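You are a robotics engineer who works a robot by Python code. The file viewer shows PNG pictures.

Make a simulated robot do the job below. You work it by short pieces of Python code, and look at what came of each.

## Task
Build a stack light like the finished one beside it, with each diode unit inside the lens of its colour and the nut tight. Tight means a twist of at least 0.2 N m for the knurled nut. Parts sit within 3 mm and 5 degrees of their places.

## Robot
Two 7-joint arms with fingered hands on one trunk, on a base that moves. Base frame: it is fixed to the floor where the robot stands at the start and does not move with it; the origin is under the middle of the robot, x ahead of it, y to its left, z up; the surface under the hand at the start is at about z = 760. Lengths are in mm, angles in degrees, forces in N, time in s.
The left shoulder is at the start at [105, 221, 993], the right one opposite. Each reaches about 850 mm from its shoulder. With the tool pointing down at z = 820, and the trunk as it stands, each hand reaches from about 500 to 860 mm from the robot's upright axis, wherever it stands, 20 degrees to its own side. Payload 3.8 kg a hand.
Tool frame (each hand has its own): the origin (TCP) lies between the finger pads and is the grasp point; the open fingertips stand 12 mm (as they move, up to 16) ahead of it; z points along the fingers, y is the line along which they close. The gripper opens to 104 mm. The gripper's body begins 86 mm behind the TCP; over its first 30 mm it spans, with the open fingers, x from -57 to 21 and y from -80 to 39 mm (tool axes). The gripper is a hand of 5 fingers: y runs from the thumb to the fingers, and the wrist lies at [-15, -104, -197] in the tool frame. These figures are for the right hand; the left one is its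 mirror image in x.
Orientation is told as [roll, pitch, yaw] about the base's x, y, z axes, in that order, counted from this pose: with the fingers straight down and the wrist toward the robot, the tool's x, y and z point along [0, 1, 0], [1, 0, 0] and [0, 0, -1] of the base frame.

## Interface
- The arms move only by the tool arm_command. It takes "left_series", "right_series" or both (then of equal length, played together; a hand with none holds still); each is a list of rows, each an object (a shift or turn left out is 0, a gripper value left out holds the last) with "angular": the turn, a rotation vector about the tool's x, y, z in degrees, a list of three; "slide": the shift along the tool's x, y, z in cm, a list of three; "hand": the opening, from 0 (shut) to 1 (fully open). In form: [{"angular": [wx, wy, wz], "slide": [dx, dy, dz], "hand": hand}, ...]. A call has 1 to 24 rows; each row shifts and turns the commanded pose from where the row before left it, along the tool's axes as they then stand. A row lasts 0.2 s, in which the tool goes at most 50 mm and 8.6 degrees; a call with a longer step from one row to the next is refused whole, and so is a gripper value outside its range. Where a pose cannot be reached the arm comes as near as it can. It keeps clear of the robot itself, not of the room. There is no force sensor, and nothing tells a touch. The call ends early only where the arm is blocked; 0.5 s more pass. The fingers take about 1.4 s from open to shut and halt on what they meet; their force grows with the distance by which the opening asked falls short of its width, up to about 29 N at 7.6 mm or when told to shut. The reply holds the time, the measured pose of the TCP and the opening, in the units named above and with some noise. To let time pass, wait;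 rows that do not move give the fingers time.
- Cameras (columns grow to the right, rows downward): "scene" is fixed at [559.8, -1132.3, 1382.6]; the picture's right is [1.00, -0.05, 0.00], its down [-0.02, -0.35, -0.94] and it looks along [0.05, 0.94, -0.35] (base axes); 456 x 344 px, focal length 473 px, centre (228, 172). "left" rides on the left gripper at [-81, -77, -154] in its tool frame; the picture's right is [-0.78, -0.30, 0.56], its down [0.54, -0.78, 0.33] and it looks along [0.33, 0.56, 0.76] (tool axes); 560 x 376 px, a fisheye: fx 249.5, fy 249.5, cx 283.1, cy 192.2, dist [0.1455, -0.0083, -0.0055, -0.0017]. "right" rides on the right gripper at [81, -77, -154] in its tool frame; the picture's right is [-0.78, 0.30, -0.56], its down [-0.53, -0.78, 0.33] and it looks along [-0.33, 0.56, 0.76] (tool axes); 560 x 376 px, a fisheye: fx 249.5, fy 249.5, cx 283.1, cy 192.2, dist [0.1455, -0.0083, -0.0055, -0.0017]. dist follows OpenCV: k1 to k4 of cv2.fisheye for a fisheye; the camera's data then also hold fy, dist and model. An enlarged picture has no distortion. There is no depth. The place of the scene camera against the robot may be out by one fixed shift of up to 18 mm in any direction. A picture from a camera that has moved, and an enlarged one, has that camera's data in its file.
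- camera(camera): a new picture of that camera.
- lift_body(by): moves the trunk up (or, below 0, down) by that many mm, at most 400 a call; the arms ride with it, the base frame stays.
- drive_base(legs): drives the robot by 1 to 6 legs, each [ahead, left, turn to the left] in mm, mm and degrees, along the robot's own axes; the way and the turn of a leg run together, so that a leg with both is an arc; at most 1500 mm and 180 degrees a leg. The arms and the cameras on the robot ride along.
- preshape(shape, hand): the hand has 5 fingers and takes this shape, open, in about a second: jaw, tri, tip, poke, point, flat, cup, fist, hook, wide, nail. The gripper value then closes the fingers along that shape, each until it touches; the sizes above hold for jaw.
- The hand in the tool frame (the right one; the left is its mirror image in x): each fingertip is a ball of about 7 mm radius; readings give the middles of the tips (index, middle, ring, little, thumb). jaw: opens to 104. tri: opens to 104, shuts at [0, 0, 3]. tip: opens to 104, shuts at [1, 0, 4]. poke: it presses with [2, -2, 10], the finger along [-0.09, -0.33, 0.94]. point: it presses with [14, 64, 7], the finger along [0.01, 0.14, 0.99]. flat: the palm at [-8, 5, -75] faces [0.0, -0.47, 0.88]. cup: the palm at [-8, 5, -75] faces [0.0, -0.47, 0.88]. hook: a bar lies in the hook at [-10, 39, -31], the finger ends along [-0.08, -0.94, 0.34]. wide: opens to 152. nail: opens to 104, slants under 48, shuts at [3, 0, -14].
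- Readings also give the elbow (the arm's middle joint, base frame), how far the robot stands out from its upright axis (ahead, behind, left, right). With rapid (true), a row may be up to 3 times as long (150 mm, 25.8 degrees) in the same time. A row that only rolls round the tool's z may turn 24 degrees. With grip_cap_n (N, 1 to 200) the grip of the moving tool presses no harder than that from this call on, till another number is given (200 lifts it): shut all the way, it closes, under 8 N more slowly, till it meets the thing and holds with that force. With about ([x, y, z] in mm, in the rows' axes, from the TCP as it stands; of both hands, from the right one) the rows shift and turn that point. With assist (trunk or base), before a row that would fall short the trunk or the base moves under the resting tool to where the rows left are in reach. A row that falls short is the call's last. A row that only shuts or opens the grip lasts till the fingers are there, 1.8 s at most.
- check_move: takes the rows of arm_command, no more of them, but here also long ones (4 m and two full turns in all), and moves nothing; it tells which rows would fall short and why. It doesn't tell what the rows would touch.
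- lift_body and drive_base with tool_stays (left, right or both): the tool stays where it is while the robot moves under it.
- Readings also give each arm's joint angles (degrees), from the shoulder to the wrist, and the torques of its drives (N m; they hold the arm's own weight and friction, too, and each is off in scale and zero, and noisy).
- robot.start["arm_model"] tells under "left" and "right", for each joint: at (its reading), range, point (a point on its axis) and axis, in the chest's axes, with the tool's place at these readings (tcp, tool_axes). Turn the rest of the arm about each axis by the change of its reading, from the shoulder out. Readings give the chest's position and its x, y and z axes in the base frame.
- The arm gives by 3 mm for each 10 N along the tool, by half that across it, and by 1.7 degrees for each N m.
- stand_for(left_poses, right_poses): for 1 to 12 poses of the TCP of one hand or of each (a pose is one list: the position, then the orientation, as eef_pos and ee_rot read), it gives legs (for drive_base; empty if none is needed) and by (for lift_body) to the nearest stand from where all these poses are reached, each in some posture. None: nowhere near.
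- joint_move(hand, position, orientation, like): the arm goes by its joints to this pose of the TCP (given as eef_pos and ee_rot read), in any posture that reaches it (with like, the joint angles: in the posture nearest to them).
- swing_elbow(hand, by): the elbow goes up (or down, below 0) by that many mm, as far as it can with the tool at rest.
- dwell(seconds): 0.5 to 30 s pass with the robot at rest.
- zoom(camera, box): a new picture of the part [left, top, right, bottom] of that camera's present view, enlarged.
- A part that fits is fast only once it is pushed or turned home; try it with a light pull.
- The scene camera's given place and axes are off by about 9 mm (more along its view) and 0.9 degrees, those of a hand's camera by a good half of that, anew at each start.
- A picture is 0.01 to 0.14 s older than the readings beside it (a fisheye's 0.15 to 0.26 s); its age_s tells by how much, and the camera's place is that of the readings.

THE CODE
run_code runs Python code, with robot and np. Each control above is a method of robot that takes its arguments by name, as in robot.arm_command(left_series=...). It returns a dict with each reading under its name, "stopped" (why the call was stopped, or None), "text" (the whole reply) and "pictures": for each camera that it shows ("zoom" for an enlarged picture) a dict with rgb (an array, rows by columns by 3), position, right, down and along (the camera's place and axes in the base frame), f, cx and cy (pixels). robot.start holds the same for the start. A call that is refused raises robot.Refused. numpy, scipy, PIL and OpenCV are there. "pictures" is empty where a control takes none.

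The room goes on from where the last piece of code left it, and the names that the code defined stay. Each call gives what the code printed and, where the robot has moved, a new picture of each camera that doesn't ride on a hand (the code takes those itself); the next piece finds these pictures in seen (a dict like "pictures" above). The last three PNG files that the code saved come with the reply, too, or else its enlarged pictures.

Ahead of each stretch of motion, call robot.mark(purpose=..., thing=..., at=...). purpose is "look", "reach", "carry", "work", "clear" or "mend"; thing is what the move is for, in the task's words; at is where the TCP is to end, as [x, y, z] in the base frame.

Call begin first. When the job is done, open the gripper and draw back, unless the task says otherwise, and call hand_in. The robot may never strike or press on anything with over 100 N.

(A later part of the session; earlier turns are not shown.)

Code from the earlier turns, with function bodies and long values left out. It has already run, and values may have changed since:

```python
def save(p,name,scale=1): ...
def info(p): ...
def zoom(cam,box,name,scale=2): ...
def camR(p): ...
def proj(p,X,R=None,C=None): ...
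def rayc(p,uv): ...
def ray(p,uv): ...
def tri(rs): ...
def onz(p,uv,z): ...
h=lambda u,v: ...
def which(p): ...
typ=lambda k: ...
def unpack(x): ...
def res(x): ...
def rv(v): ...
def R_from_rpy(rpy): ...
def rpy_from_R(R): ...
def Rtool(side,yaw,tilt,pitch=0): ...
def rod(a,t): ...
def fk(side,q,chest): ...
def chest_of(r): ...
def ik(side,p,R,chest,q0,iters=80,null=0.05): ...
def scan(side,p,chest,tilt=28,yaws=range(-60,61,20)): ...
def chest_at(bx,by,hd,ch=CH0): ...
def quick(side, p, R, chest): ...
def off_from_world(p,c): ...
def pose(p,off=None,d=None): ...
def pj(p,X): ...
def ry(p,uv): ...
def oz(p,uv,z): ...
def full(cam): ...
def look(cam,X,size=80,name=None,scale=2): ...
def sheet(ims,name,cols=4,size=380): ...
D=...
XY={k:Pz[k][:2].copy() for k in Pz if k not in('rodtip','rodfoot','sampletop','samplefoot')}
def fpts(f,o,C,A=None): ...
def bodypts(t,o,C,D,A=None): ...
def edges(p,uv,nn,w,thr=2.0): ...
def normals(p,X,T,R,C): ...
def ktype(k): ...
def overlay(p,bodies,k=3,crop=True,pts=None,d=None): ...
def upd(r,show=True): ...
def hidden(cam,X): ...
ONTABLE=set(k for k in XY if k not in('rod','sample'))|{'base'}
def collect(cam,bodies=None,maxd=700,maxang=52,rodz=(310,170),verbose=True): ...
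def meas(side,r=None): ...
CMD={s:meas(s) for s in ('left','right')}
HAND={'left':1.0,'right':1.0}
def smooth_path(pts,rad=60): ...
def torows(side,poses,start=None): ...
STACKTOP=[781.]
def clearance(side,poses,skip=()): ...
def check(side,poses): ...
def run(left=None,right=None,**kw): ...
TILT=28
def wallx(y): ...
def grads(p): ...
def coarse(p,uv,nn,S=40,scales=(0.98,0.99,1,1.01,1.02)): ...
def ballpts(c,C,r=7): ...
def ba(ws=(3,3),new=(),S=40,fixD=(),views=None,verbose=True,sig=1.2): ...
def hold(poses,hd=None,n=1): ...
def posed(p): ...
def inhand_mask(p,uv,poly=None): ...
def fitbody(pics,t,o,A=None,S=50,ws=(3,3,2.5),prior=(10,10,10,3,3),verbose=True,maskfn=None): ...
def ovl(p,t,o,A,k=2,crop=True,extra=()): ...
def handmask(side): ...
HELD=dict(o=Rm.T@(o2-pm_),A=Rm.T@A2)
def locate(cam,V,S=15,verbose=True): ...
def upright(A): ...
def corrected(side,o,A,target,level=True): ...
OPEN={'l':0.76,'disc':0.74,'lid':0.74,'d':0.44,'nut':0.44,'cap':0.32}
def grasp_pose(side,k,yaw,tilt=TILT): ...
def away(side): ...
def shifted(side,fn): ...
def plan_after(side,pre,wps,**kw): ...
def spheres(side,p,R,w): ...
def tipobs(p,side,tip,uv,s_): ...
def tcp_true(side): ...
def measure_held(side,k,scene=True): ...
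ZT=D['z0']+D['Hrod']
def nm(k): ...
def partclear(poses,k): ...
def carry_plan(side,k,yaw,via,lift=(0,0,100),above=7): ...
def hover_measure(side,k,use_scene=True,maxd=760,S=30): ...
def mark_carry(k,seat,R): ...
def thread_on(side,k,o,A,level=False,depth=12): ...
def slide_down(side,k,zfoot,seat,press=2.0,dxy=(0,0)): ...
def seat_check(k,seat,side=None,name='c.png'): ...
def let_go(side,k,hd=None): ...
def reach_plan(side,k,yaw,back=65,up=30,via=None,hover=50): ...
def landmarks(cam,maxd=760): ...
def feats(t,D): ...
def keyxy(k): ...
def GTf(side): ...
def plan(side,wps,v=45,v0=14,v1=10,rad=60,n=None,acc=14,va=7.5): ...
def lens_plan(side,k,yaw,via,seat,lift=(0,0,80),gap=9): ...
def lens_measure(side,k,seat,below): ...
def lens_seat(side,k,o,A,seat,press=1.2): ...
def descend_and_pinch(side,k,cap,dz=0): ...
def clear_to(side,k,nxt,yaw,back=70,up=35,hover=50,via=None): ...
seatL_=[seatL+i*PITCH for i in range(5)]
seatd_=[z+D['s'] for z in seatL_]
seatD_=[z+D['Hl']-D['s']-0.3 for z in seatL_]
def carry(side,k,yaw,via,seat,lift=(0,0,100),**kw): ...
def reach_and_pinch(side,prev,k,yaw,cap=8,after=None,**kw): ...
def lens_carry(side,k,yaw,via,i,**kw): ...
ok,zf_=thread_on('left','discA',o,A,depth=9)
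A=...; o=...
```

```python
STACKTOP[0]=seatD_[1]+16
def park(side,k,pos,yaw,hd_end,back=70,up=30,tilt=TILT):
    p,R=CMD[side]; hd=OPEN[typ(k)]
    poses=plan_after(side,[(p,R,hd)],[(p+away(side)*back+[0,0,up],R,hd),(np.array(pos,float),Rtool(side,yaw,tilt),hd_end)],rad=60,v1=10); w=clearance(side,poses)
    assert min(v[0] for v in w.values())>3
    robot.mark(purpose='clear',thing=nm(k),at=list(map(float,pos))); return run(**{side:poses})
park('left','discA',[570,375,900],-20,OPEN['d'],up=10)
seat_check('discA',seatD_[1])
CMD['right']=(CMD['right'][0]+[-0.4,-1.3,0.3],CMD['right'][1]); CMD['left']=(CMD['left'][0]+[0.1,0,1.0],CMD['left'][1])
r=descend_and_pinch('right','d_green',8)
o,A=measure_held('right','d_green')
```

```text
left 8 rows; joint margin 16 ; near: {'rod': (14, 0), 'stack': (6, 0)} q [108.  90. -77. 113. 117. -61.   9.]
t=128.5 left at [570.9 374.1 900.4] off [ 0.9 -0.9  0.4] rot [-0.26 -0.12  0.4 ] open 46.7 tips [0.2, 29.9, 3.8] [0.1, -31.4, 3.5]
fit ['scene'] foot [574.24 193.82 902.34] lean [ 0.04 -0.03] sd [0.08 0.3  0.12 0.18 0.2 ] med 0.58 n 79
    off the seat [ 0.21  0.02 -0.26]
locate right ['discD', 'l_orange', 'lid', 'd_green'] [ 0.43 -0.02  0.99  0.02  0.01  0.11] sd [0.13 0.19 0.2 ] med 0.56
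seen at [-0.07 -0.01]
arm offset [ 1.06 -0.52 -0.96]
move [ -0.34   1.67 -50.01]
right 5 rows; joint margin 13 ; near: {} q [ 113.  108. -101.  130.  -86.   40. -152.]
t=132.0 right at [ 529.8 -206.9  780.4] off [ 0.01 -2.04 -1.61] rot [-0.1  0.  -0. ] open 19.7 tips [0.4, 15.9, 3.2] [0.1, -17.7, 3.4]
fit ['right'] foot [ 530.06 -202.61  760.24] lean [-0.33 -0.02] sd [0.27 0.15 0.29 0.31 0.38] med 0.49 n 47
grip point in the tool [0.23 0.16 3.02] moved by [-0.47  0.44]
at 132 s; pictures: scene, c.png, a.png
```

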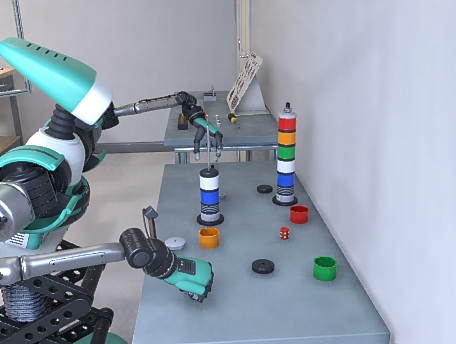

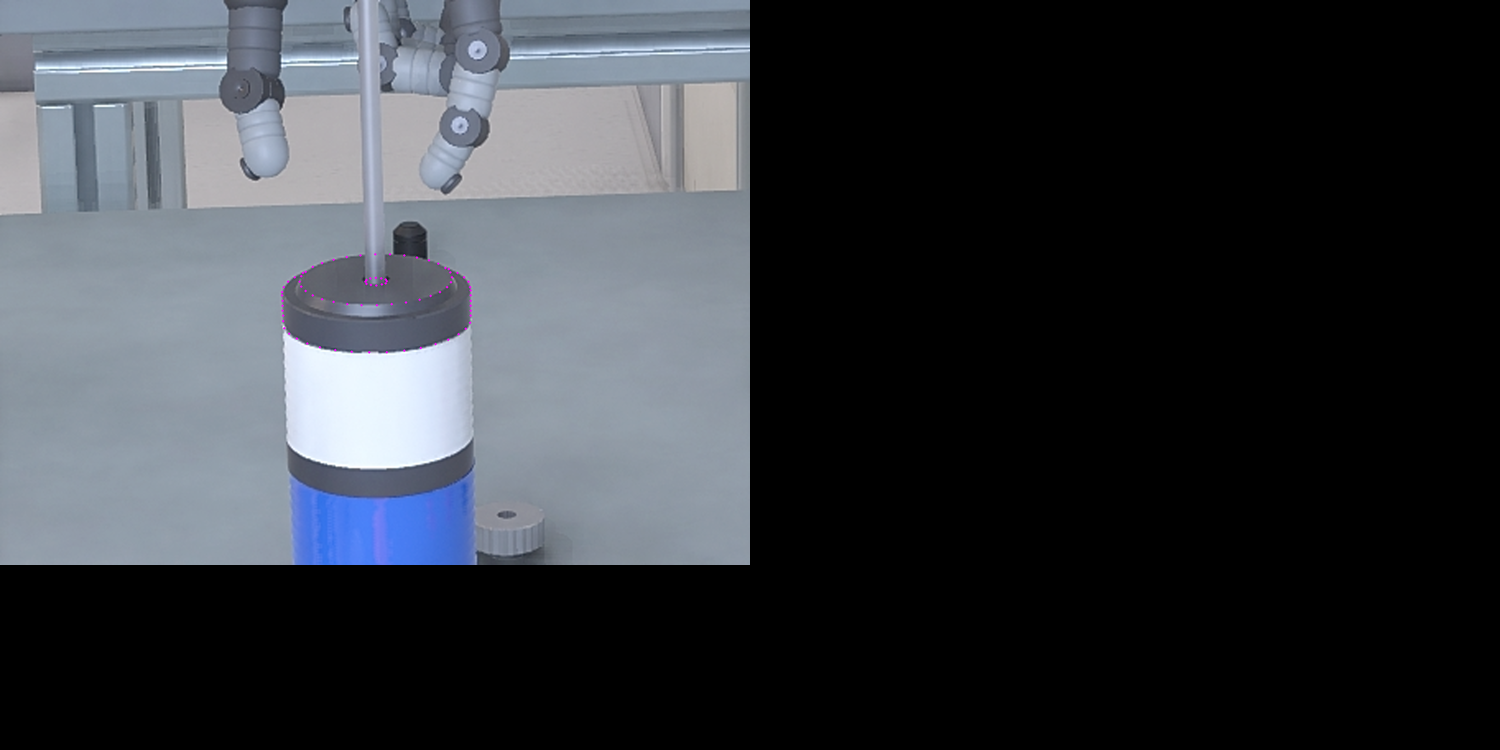

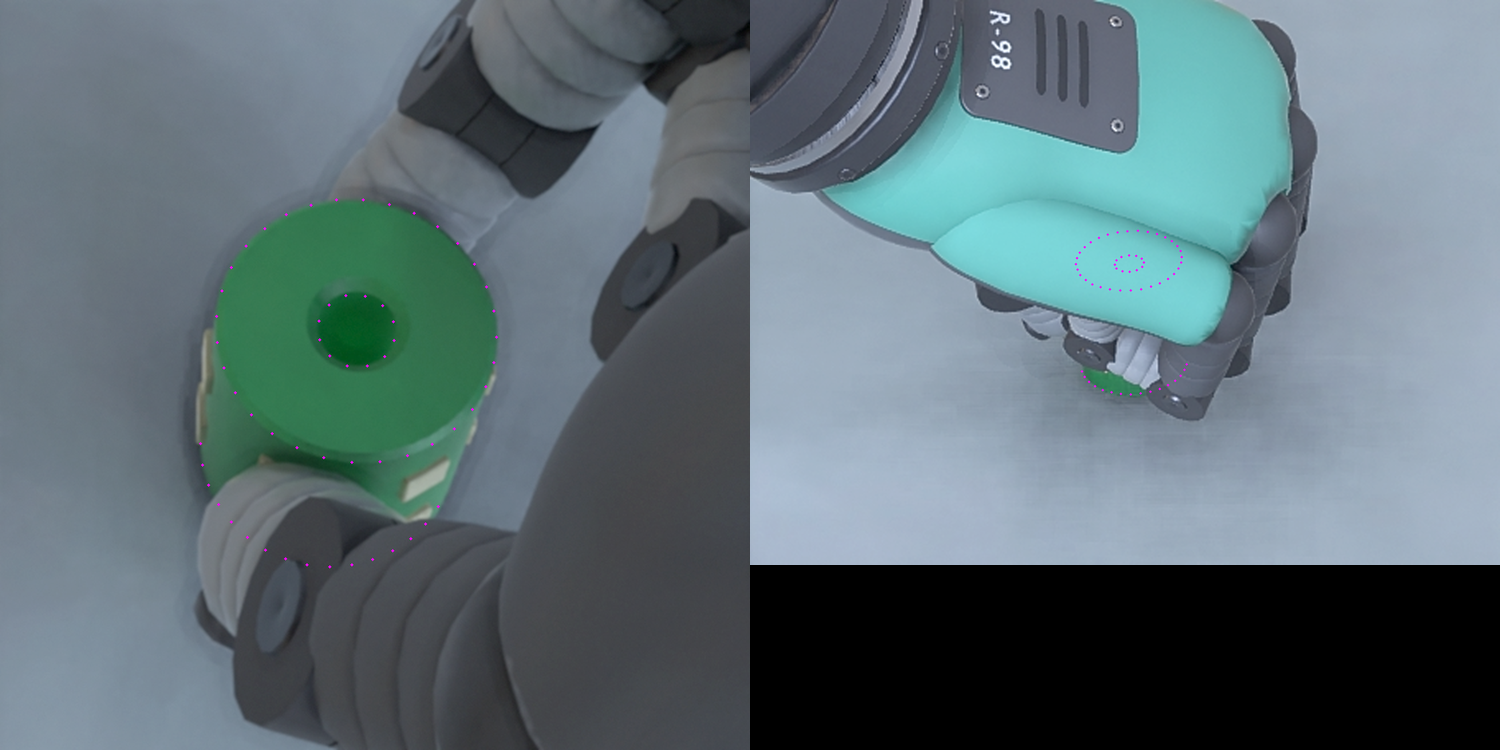

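```python
for L_ in (seatL_,seatd_,seatD_):
    for i in range(2,5): L_[i]-=0.3
o,A,pa,pb=carry('right','d_green',10,[0,-110,25],seatd_[2])
```

```text
right 18 rows; joint margin 14 ; near: {'table': (26, 0), 'rod': (20, 15)} q [ 136.   23.  -72.   94.  -88.   79. -103.]
part near {'rod': 7.0}
t=135.9 right at [ 574.4  194.2 1111.6] off [0.24 2.06 0.77] rot [-0.08 -0.12 -0.  ] open 19.3 tips [0.4, 15.9, 3.2] [0.1, -17.7, 3.4]
locate right ['d_orange', 'discB', 'l_orange', 'nut', 'sample', 'sample'] [ 0.22 -0.32 -1.49  0.07 -0.05  0.07] sd [0.27 0.21 0.12] med 0.43
fit ['right'] foot [ 573.45  194.85 1088.83] lean [0.29 0.67] sd [0.41 0.24 0.45 0.45 0.54] med 0.26 n 41
fit ['right', 'scene'] foot [ 573.54  194.92 1089.06] lean [-0.1   0.45] sd [0.15 0.13 0.06 0.27 0.31] med 0.68 n 94
    off the rod: hand camera [-0.58  1.05  6.55] both [-0.49  1.13  6.78]
at 136 s; pictures: scene, a.png
```

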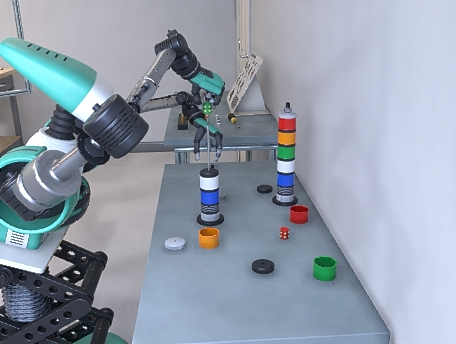

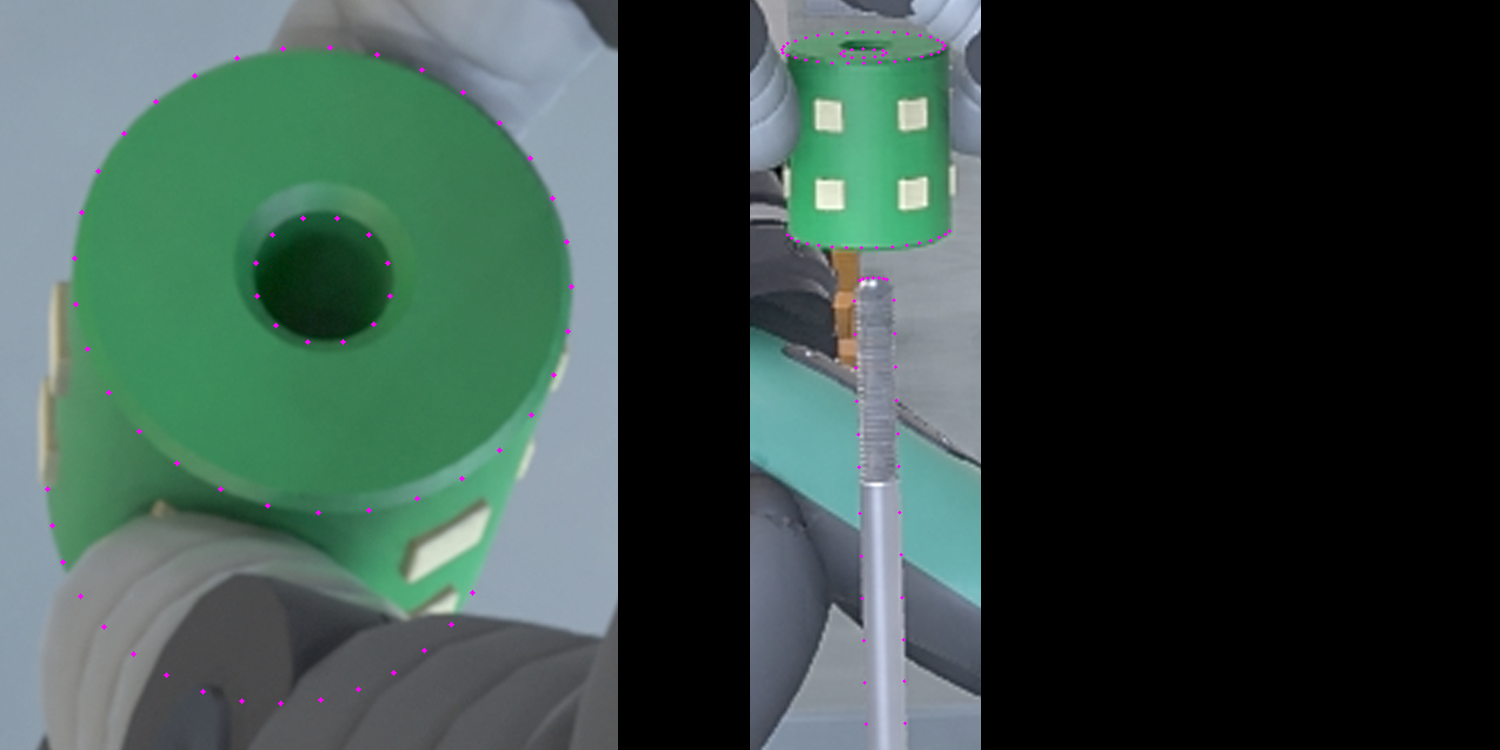

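```python
ok,zf_=thread_on('right','d_green',o-[0,0.2,0],A); print(ok)
if ok: o,A=slide_down('right','d_green',zf_,seatd_[2],dxy=(0.3,0.6))
```

```text
correction [ 0.49 -0.93 -3.78]
t=137.5 right at [ 573.4  190.5 1090.2] off [-1.25 -0.71 -1.85] rot [-0.08 -0.12  0.1 ] open 19.3 tips [0.4, 15.9, 3.2] [0.1, -17.7, 3.4]
fit ['scene'] foot [ 573.19  193.74 1070.79] lean [0.16 0.6 ] sd [0.23 0.5  0.13 0.39 0.44] med 0.96 n 60
    on the rod [ -0.84  -0.05 -11.49]
True
right 10 rows; joint margin 26 ; near: {'rod': (7, 5), 'stack': (9, 9)} q [ 127.   32.  -87.  114. -104.   62.  -90.]
t=139.7 right at [573.7 191.6 939.8] off [-1.25 -0.21  1.41] rot [-0.08 -0.12  0.1 ] open 19.5 tips [0.4, 15.9, 3.2] [1.1, -17.7, 3.2]
fit ['scene'] foot [574.7  193.78 918.58] lean [-1.    0.07] sd [0.19 0.3  0.14 0.49 0.45] med 0.58 n 54
    off the seat [ 0.67 -0.02 -0.05]
at 140 s; pictures: scene, b.png, c.png
```

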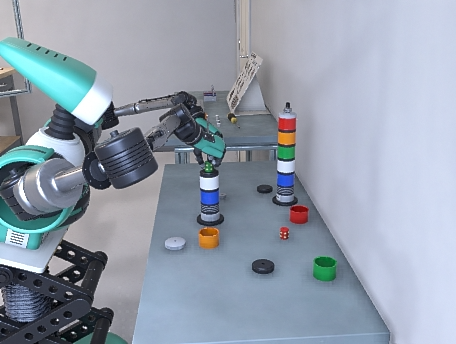

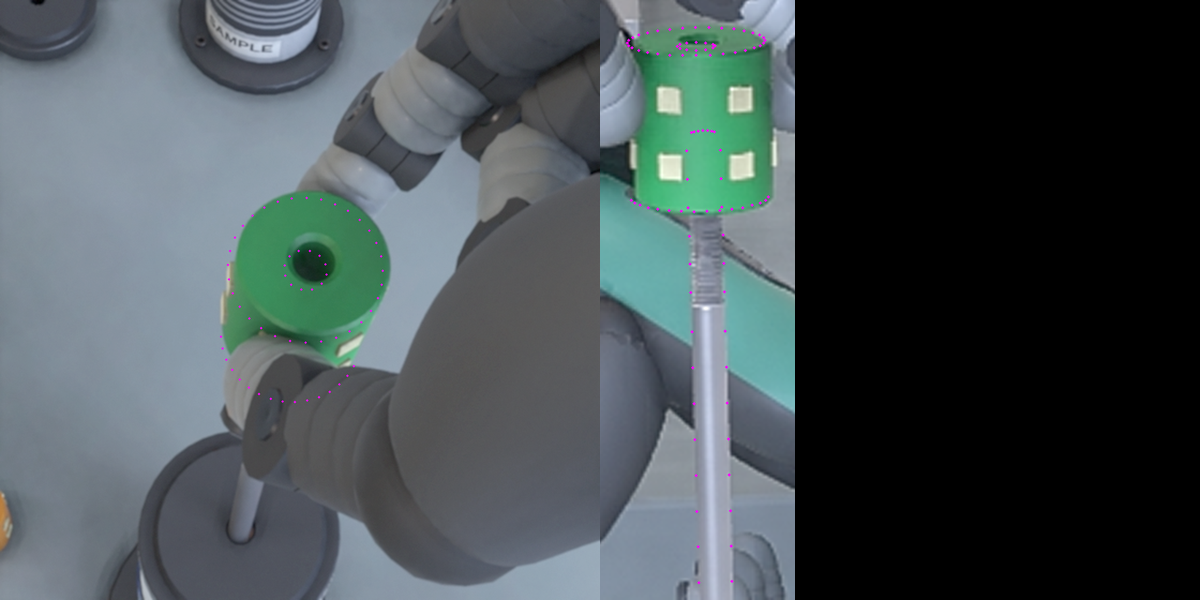

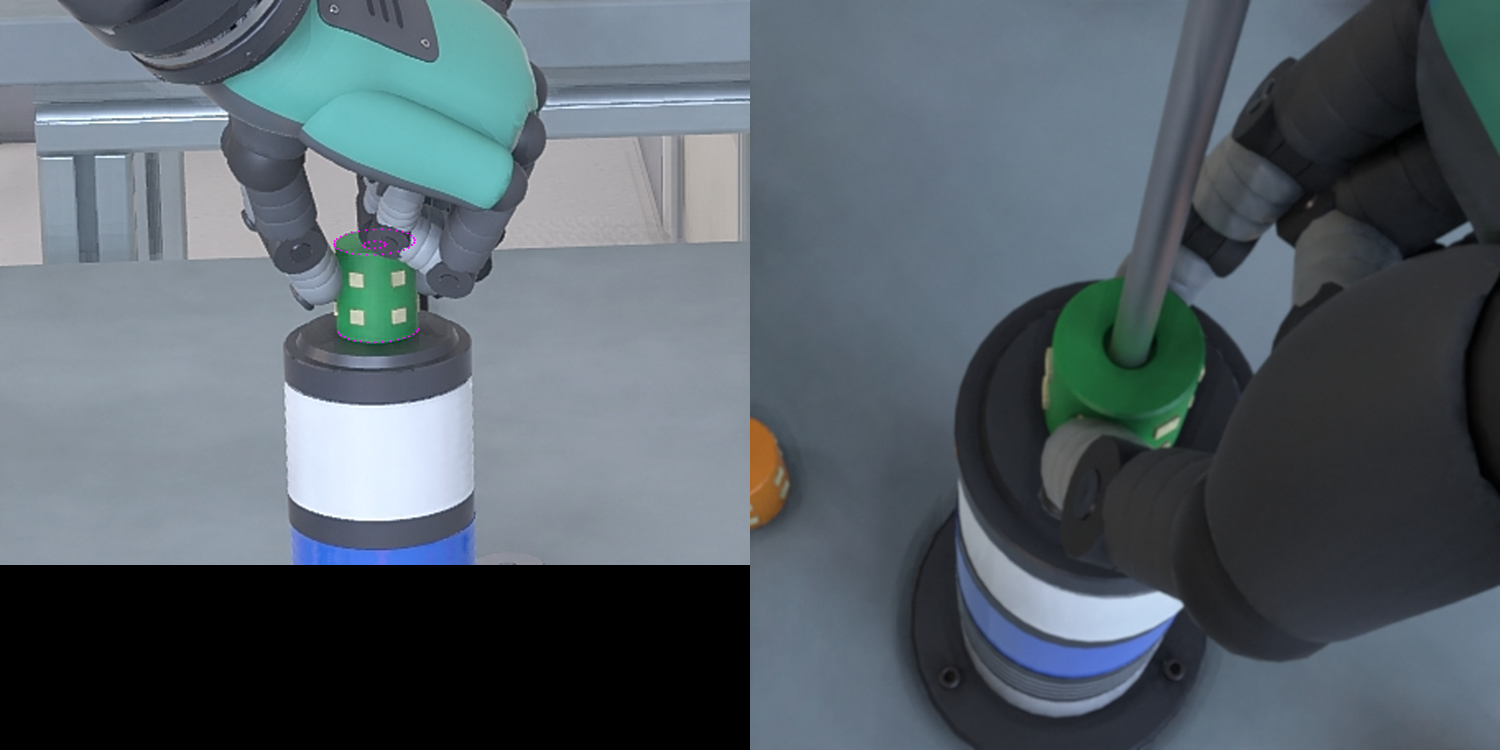

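```python
def fetch(side,prev,k,yaw,cap=8,back=65,up=15,via=None,top=85,tilt=TILT,dz=0):
    g,Rg=grasp_pose(side,k,yaw,tilt); g=g+[0,0,dz]; p,R=CMD[side]; keep=HAND[side]
    if prev: HAND[side]=OPEN[typ(prev)]
    wp=[(p+away(side)*back+[0,0,up],R,None)] if prev else []
    if via is not None: wp.append((np.array(via,float),None,None))
    wp+=[(g+[0,0,top],Rg,OPEN[typ(k)]),(g+[0,0,30],None,None),(g,None,None,13)]
    poses=plan(side,wp,rad=[70]*(len(wp)-2)+[0.1],v1=5); HAND[side]=keep
    w=clearance(side,poses,skip=('table',)); rr=robot.check_move(**{side+'_series':torows(side,poses)}); print(rr['text'].split('\n')[0])
    assert min(v[0] for v in w.values())>3 and rr['text'].startswith('every row') and len(poses)<=21
    if prev: let_go(side,prev)
    robot.mark(purpose='reach',thing=nm(k),at=g.round(1).tolist())
    run(**{side:hold(hold(hold(poses),0.0))},grip_cap_n=cap); ONTABLE.discard(k)
    return measure_held(side,k)
o,A=fetch('right','d_green','l_green',-35)
seat_check('d_green',seatd_[2]);
```

```text
right 16 rows; joint margin 28 ; near: {'wall': (31, 15), 'rod': (21, 0), 'stack': (13, 0), 'l_green': (8, 15)} q [ 109.   46.  -96.   78. -121.   50.  -90.]
every row is in reach
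t=141.5 right at [573.6 190.2 937.8] off [-1.35 -1.61 -0.59] rot [-0.08 -0.12  0.1 ] open 45.5 tips [-0.7, 29.3, 4.0] [-0.7, -31.5, 3.0]
t=147.4 right at [ 836.4 -138.1  789.1] off [-1.24 -0.15  0.37] rot [ 0.02 -0.14  0.1 ] open 49.6 tips [-0.7, 29.3, 4.0] [-0.4, -35.3, 3.3]
fit ['right'] foot [ 835.89 -135.51  760.05] lean [-0.83  0.43] sd [0.3  0.1  0.28 0.19 0.37] med 0.82 n 58
grip point in the tool [-0.14 -2.26  2.18] moved by [-3.    0.66]
fit ['scene'] foot [574.3  193.78 918.49] lean [0.85 1.51] sd [0.2  0.3  0.13 0.42 0.43] med 0.73 n 57
    off the seat [ 0.27 -0.01 -0.13]
at 147 s; pictures: scene, a.png, c.png
```

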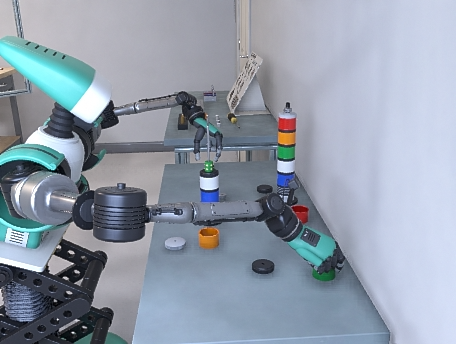

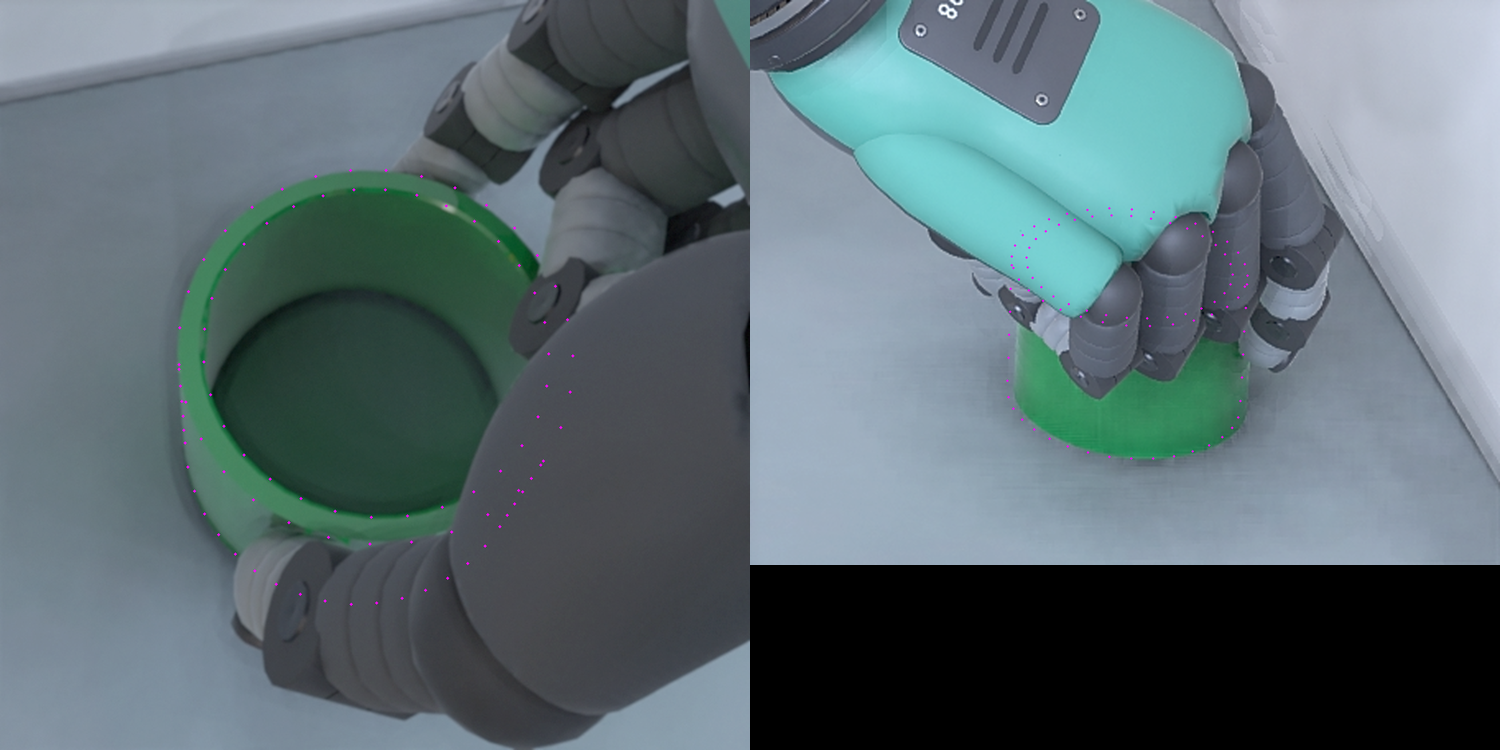

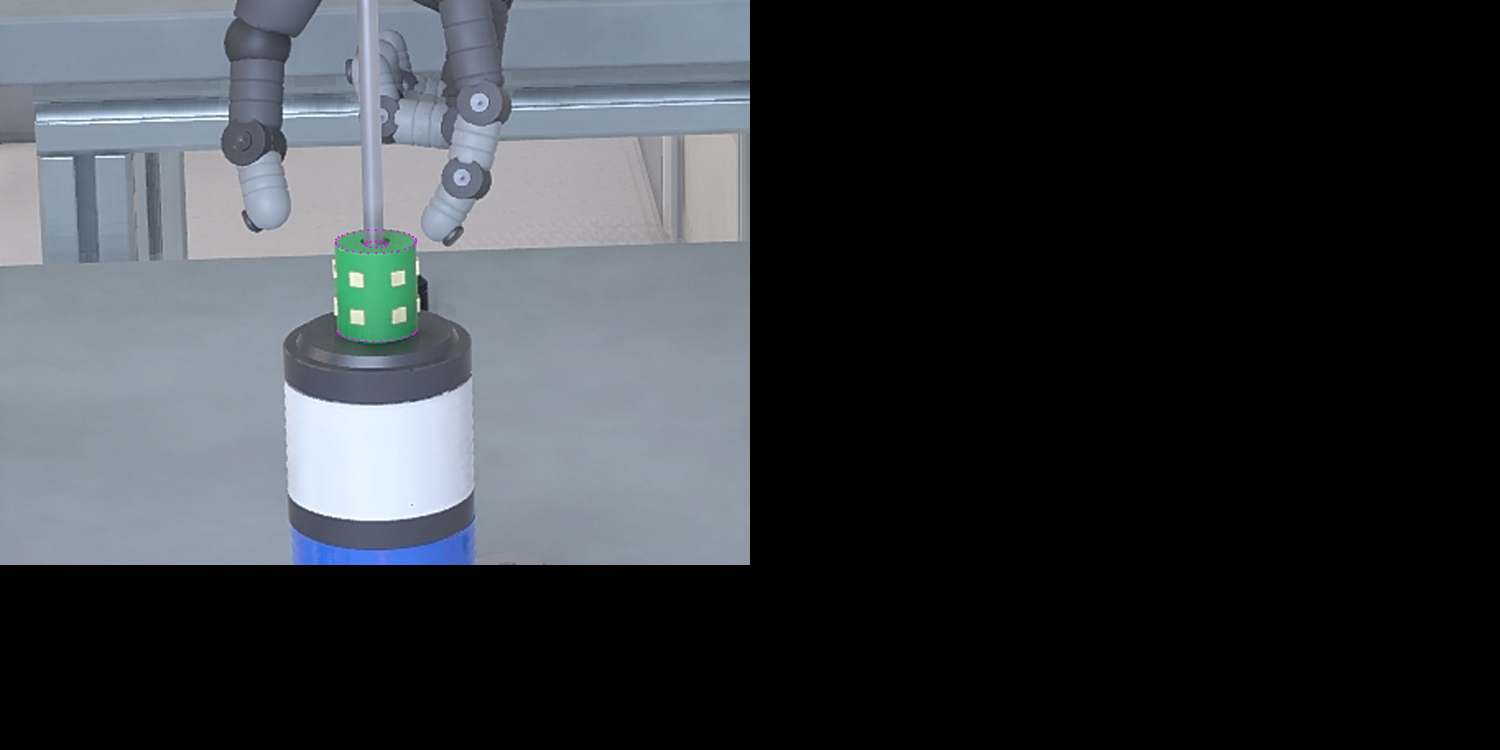

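```python
def lens_plan(side,k,yaw,via,seat,lift=(0,0,80),gap=8):
    Rh=Rtool(side,yaw,TILT); at=lambda z:np.r_[XY['rod'],z]-Rh@HELD['o']; p0=CMD[side][0]
    wp=[(p0+lift,None,None),(at(ZT+30)+via,Rh,None),(at(ZT+36),None,None),(at(seat+gap),None,None,40)]
    poses=plan(side,wp,rad=[70,100,36],v=49,v0=18,v1=5,acc=15)
    F=np.array([p+R@HELD['o']-np.r_[XY['rod'],ZT] for p,R,_ in poses]); print(len(poses),'rows; near the tip:',F[(np.linalg.norm(F[:,:2],axis=1)<70)&(F[:,2]>-40)].round(0).tolist())
    return hold(poses,n=min(2,24-len(poses))) if len(poses)<24 else poses
o,A=lens_carry('right','l_green',10,[70,-85,0],2,lift=(-10,0,80))
```

```text
21 rows; near the tip: [[24.0, -30.0, 34.0], [9.0, -11.0, 30.0], [1.0, -2.0, 15.0], [0.0, 0.0, -13.0]]
right 23 rows; joint margin 30 ; near: {'table': (35, 0), 'rod': (6, 22), 'stack': (22, 22)} q [ 124.   30.  -83.  113. -105.   65.  -92.]
part near {'rod': 0.0}
every row is in reach
t=152.6 right at [576.  193.2 951.2] off [-0.45 -0.15 -0.32] rot [-0.05  0.3   0.1 ] open 49.4 tips [-0.7, 29.3, 4.0] [-0.4, -35.3, 3.3]
locate right ['d_orange', 'discB', 'l_orange', 'nut', 'sample', 'sample'] [ 0.16 -0.27  0.81 -0.01 -0.04  0.01] sd [0.16 0.15 0.11] med 0.43
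fit ['right'] foot [574.26 194.6  922.89] lean [-0.29 -0.32] sd [0.26 0.26 0.37 0.37 0.27] med 0.37 n 60
fit ['right', 'scene'] foot [574.28 194.4  922.49] lean [-0.02  0.32] sd [0.09 0.1  0.06 0.15 0.14] med 0.61 n 138
    off the seat: hand camera [0.23 0.8  7.36] both [0.25 0.6  6.95]
at 153 s; pictures: scene, a.png
```

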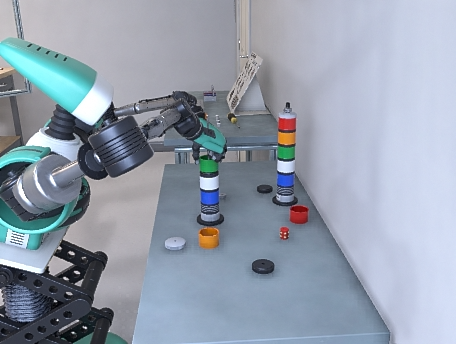

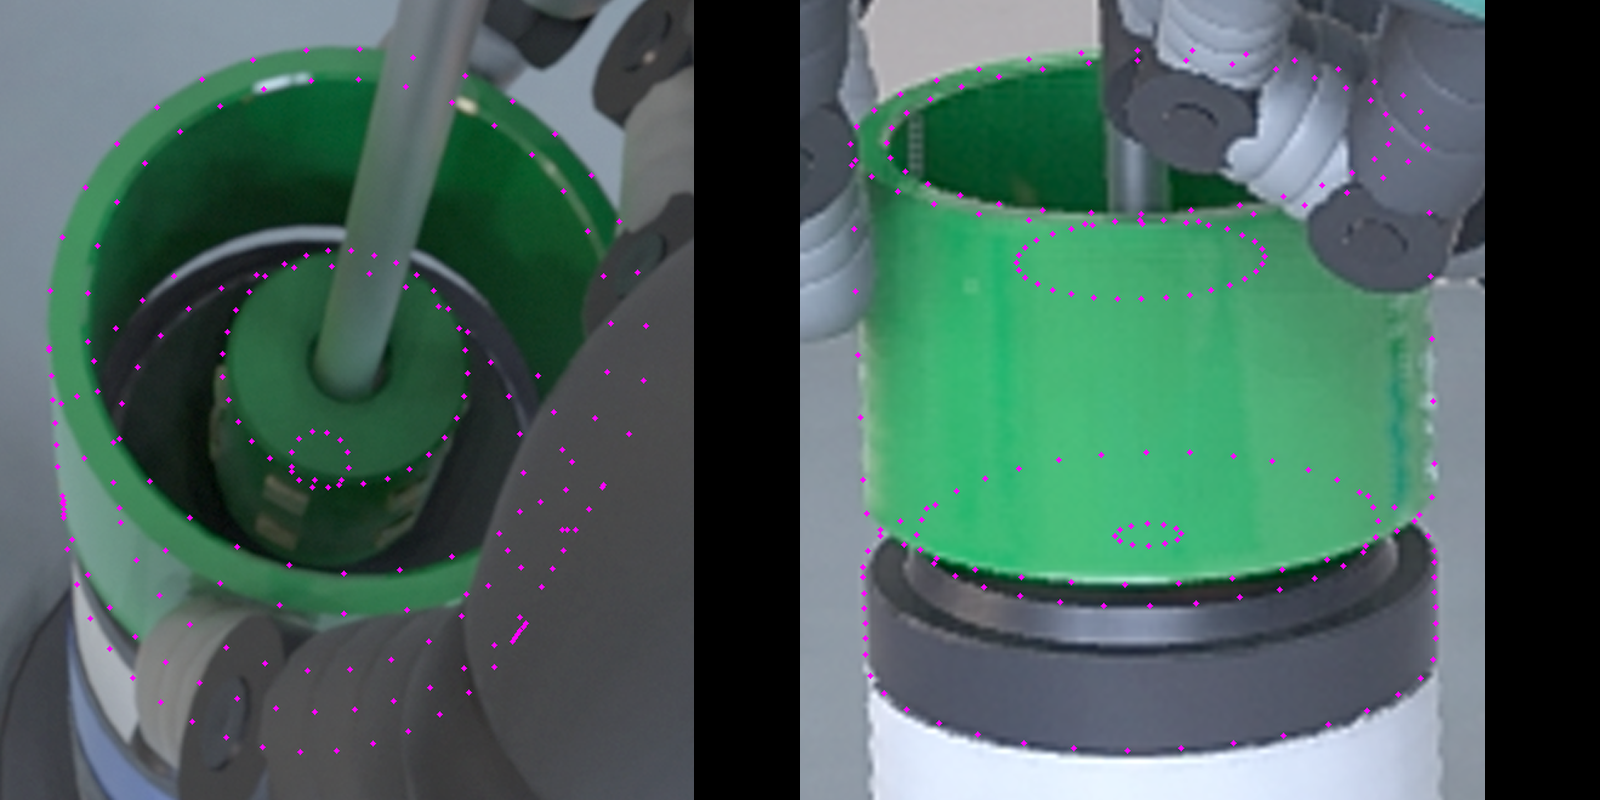

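```python
def lens_seat(side,k,o,A,seat,press=1.5):
    lean=np.degrees(np.linalg.norm(A[:2,2]))
    pt,Rt=corrected(side,o,A,np.r_[XY['rod']+[0.15,0],seat+5],level=lean>0.7); print('correction',pt-CMD[side][0])
    r=run(**{side:[(pt,Rt,0.0)]+[(pt-[0,0,z],Rt,0.0) for z in (2.5,4.8,5+press)]})
    o,A=seat_check(k,seat,side,'b.png'); return abs(o[2]-seat)<0.7 and abs(o[0]-XY['rod'][0])<0.9 and np.degrees(np.linalg.norm(A[:2,2]))<1.0
ok=lens_seat('right','l_green',o,A,seatL_[2]); print(ok)
STACKTOP[0]=seatL_[2]+D['Hl']
if ok:
    o,A=fetch('right','l_green','discD',-10,back=75,up=15,dz=0.3)
    seat_check('l_green',seatL_[2])
```

```text
correction [-0.1  -0.6  -1.95]
t=153.6 right at [575.3 192.5 943. ] off [-1.05 -0.25 -0.07] rot [-0.05  0.3  -0.  ] open 49.4 tips [-0.7, 29.3, 4.0] [-0.4, -35.3, 3.3]
fit ['scene'] foot [575.2  193.83 915.08] lean [-0.59  0.17] sd [0.15 0.3  0.12 0.15 0.2 ] med 0.71 n 80
    off the seat [ 1.17  0.04 -0.46]
False
at 154 s; pictures: scene, b.png
```

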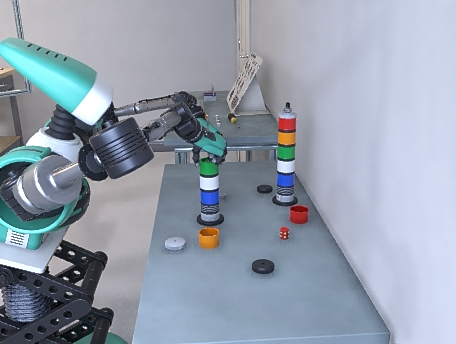

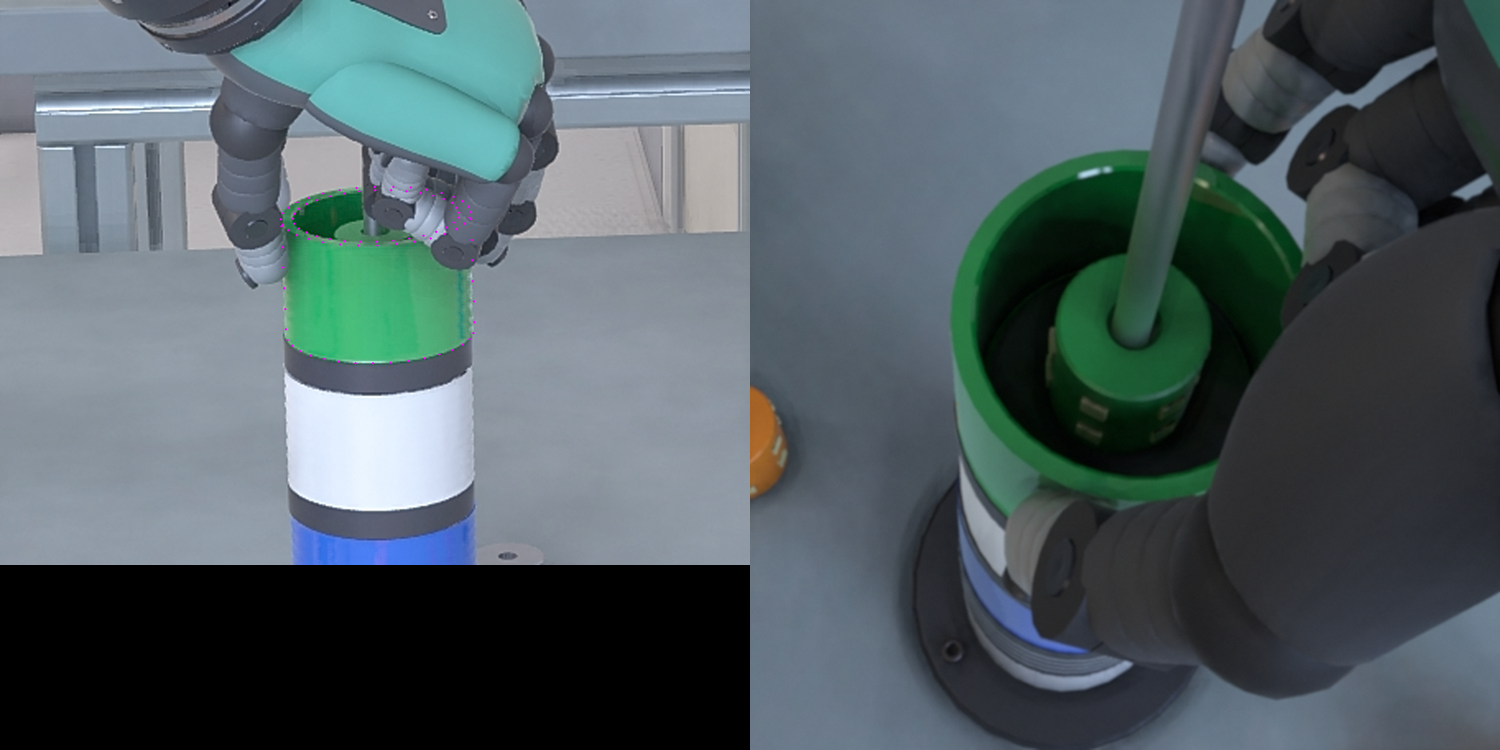

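```python
o,A=fetch('right','l_green','discD',-10,back=75,up=15,dz=0.3)
seat_check('l_green',seatL_[2]);
```

```text
right 14 rows; joint margin 26 ; near: {'rod': (29, 0), 'stack': (8, 0), 'discD': (7, 13)} q [ 107.   67.  -95.  110. -116.   42. -107.]
every row is in reach
t=155.4 right at [575.3 191.5 942.3] off [-1.05 -1.25 -0.77] rot [-0.05  0.3   0.1 ] open 79.8 tips [0.6, 47.8, 4.4] [0.4, -48.2, 2.4]
t=159.7 right at [ 695.  -102.4  772.7] off [-0.58 -1.52 -0.13] rot [ 0.33  0.14 -0.  ] open 54.8 tips [0.8, 31.0, 3.1] [0.0, -38.5, 2.9]
fit ['right'] foot [694.38 -97.99 759.34] lean [ 0.05 -0.11] sd [0.15 0.09 0.24 0.41 0.36] med 0.33 n 58
grip point in the tool [-0.34 -1.46  3.11] moved by [-1.58  0.75]
fit ['scene'] foot [574.78 193.86 915.01] lean [0.04 0.18] sd [0.11 0.3  0.12 0.15 0.16] med 0.47 n 86
    off the seat [ 0.75  0.07 -0.53]
at 160 s; pictures: scene, a.png, c.png
```

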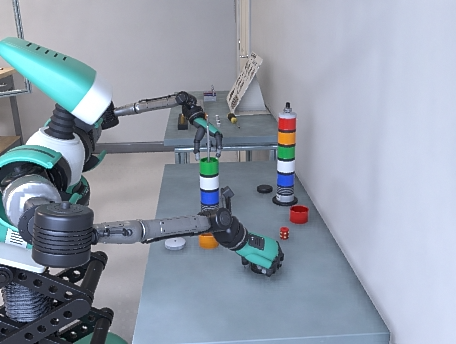

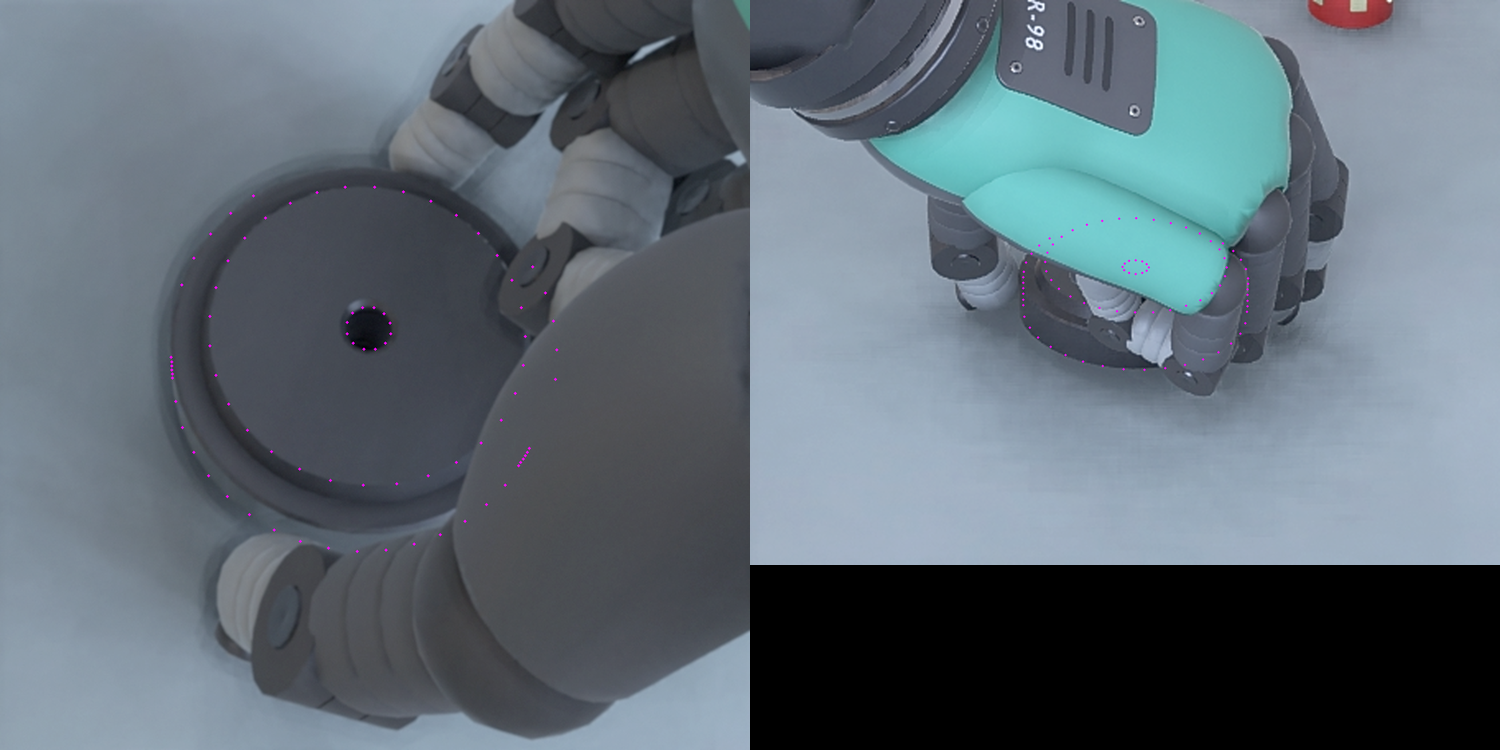

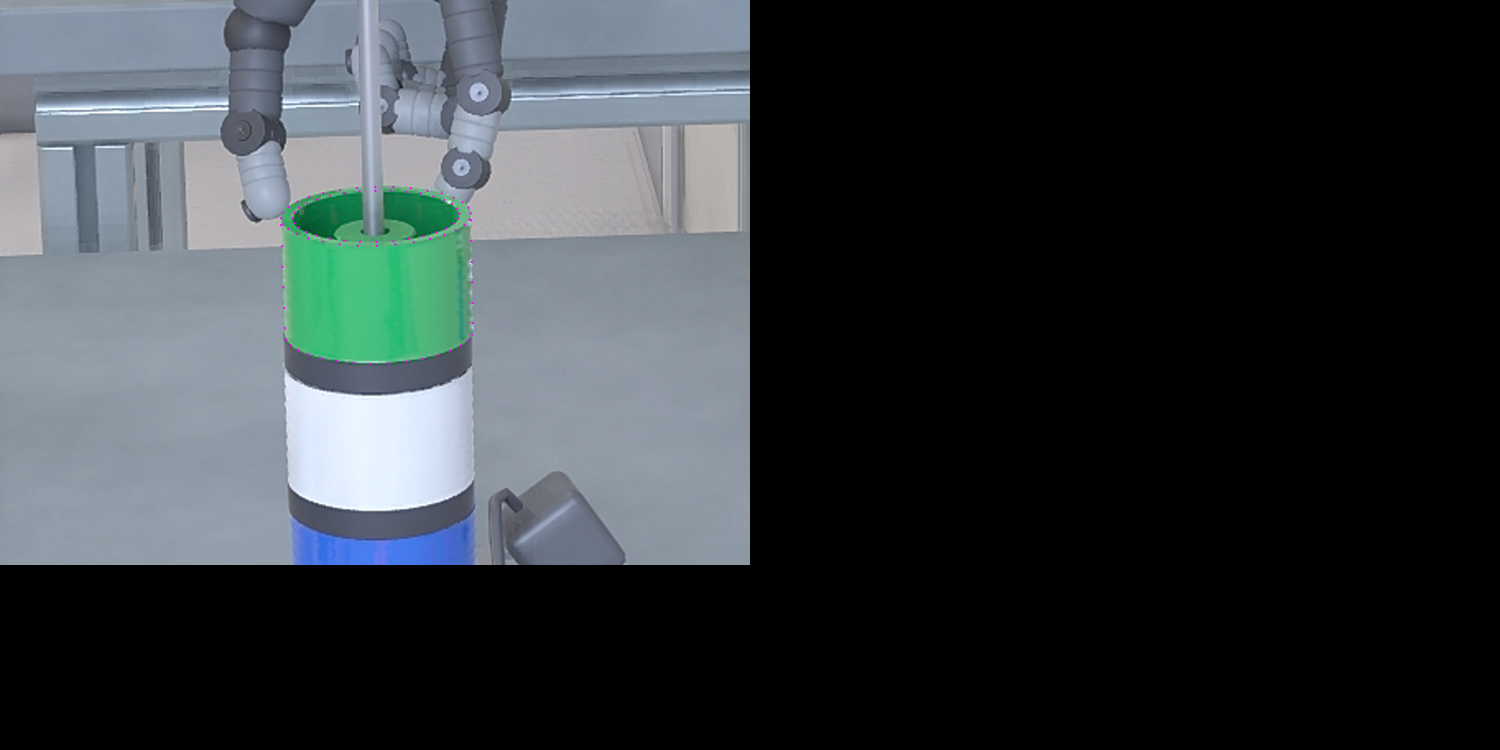

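```python
def carry(side,k,yaw,via,seat,lift=(0,0,100),gentle=False,**kw):
    p,R=CMD[side]; pre=[(p+[0,0,z],R,0.0) for z in (1.0,1.8)] if gentle else []
    if pre: CMD[side]=pre[-1][:2]
    poses=pre+carry_plan(side,k,yaw,via=via,lift=lift); CMD[side]=(p,R)
    w=clearance(side,poses); pc_=partclear(poses,k)
    assert min(v[0] for j,v in w.items() if j!='table')>5 and min(pc_.values())>5 and len(poses)<=24
    mark_carry(k,seat,poses[-1][1]); r=run(**{side:poses}); return hover_measure(side,k,**kw)
o,A,pa,pb=carry('right','discD',10,[45,-100,28],seatD_[2],gentle=True)
```

```text
right 18 rows; joint margin 31 ; near: {'table': (3, 0), 'rod': (13, 17)} q [ 137.   24.  -74.   95.  -87.   76. -102.]
part near {'rod': 7.0}
t=163.6 right at [ 575.8  193.7 1100.6] off [ 0.17  0.75 -1.39] rot [ 0.18  0.13 -0.2 ] open 50.1 tips [0.3, 28.9, 3.7] [0.4, -36.3, 3.1]
locate right ['d_orange', 'discB', 'l_orange', 'nut', 'sample', 'sample'] [-0.51 -0.32 -0.67 -0.03  0.02  0.01] sd [0.26 0.21 0.12] med 0.4
fit ['right'] foot [ 572.16  195.52 1087.97] lean [-0.21  0.02] sd [0.19 0.13 0.32 0.45 0.38] med 0.28 n 56
fit ['right', 'scene'] foot [ 571.89  195.33 1088.62] lean [0.15 0.34] sd [0.06 0.05 0.05 0.16 0.17] med 0.44 n 122
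    off the rod: hand camera [-1.87  1.73  5.69] both [-2.14  1.54  6.34]
at 164 s; pictures: scene, a.png
```

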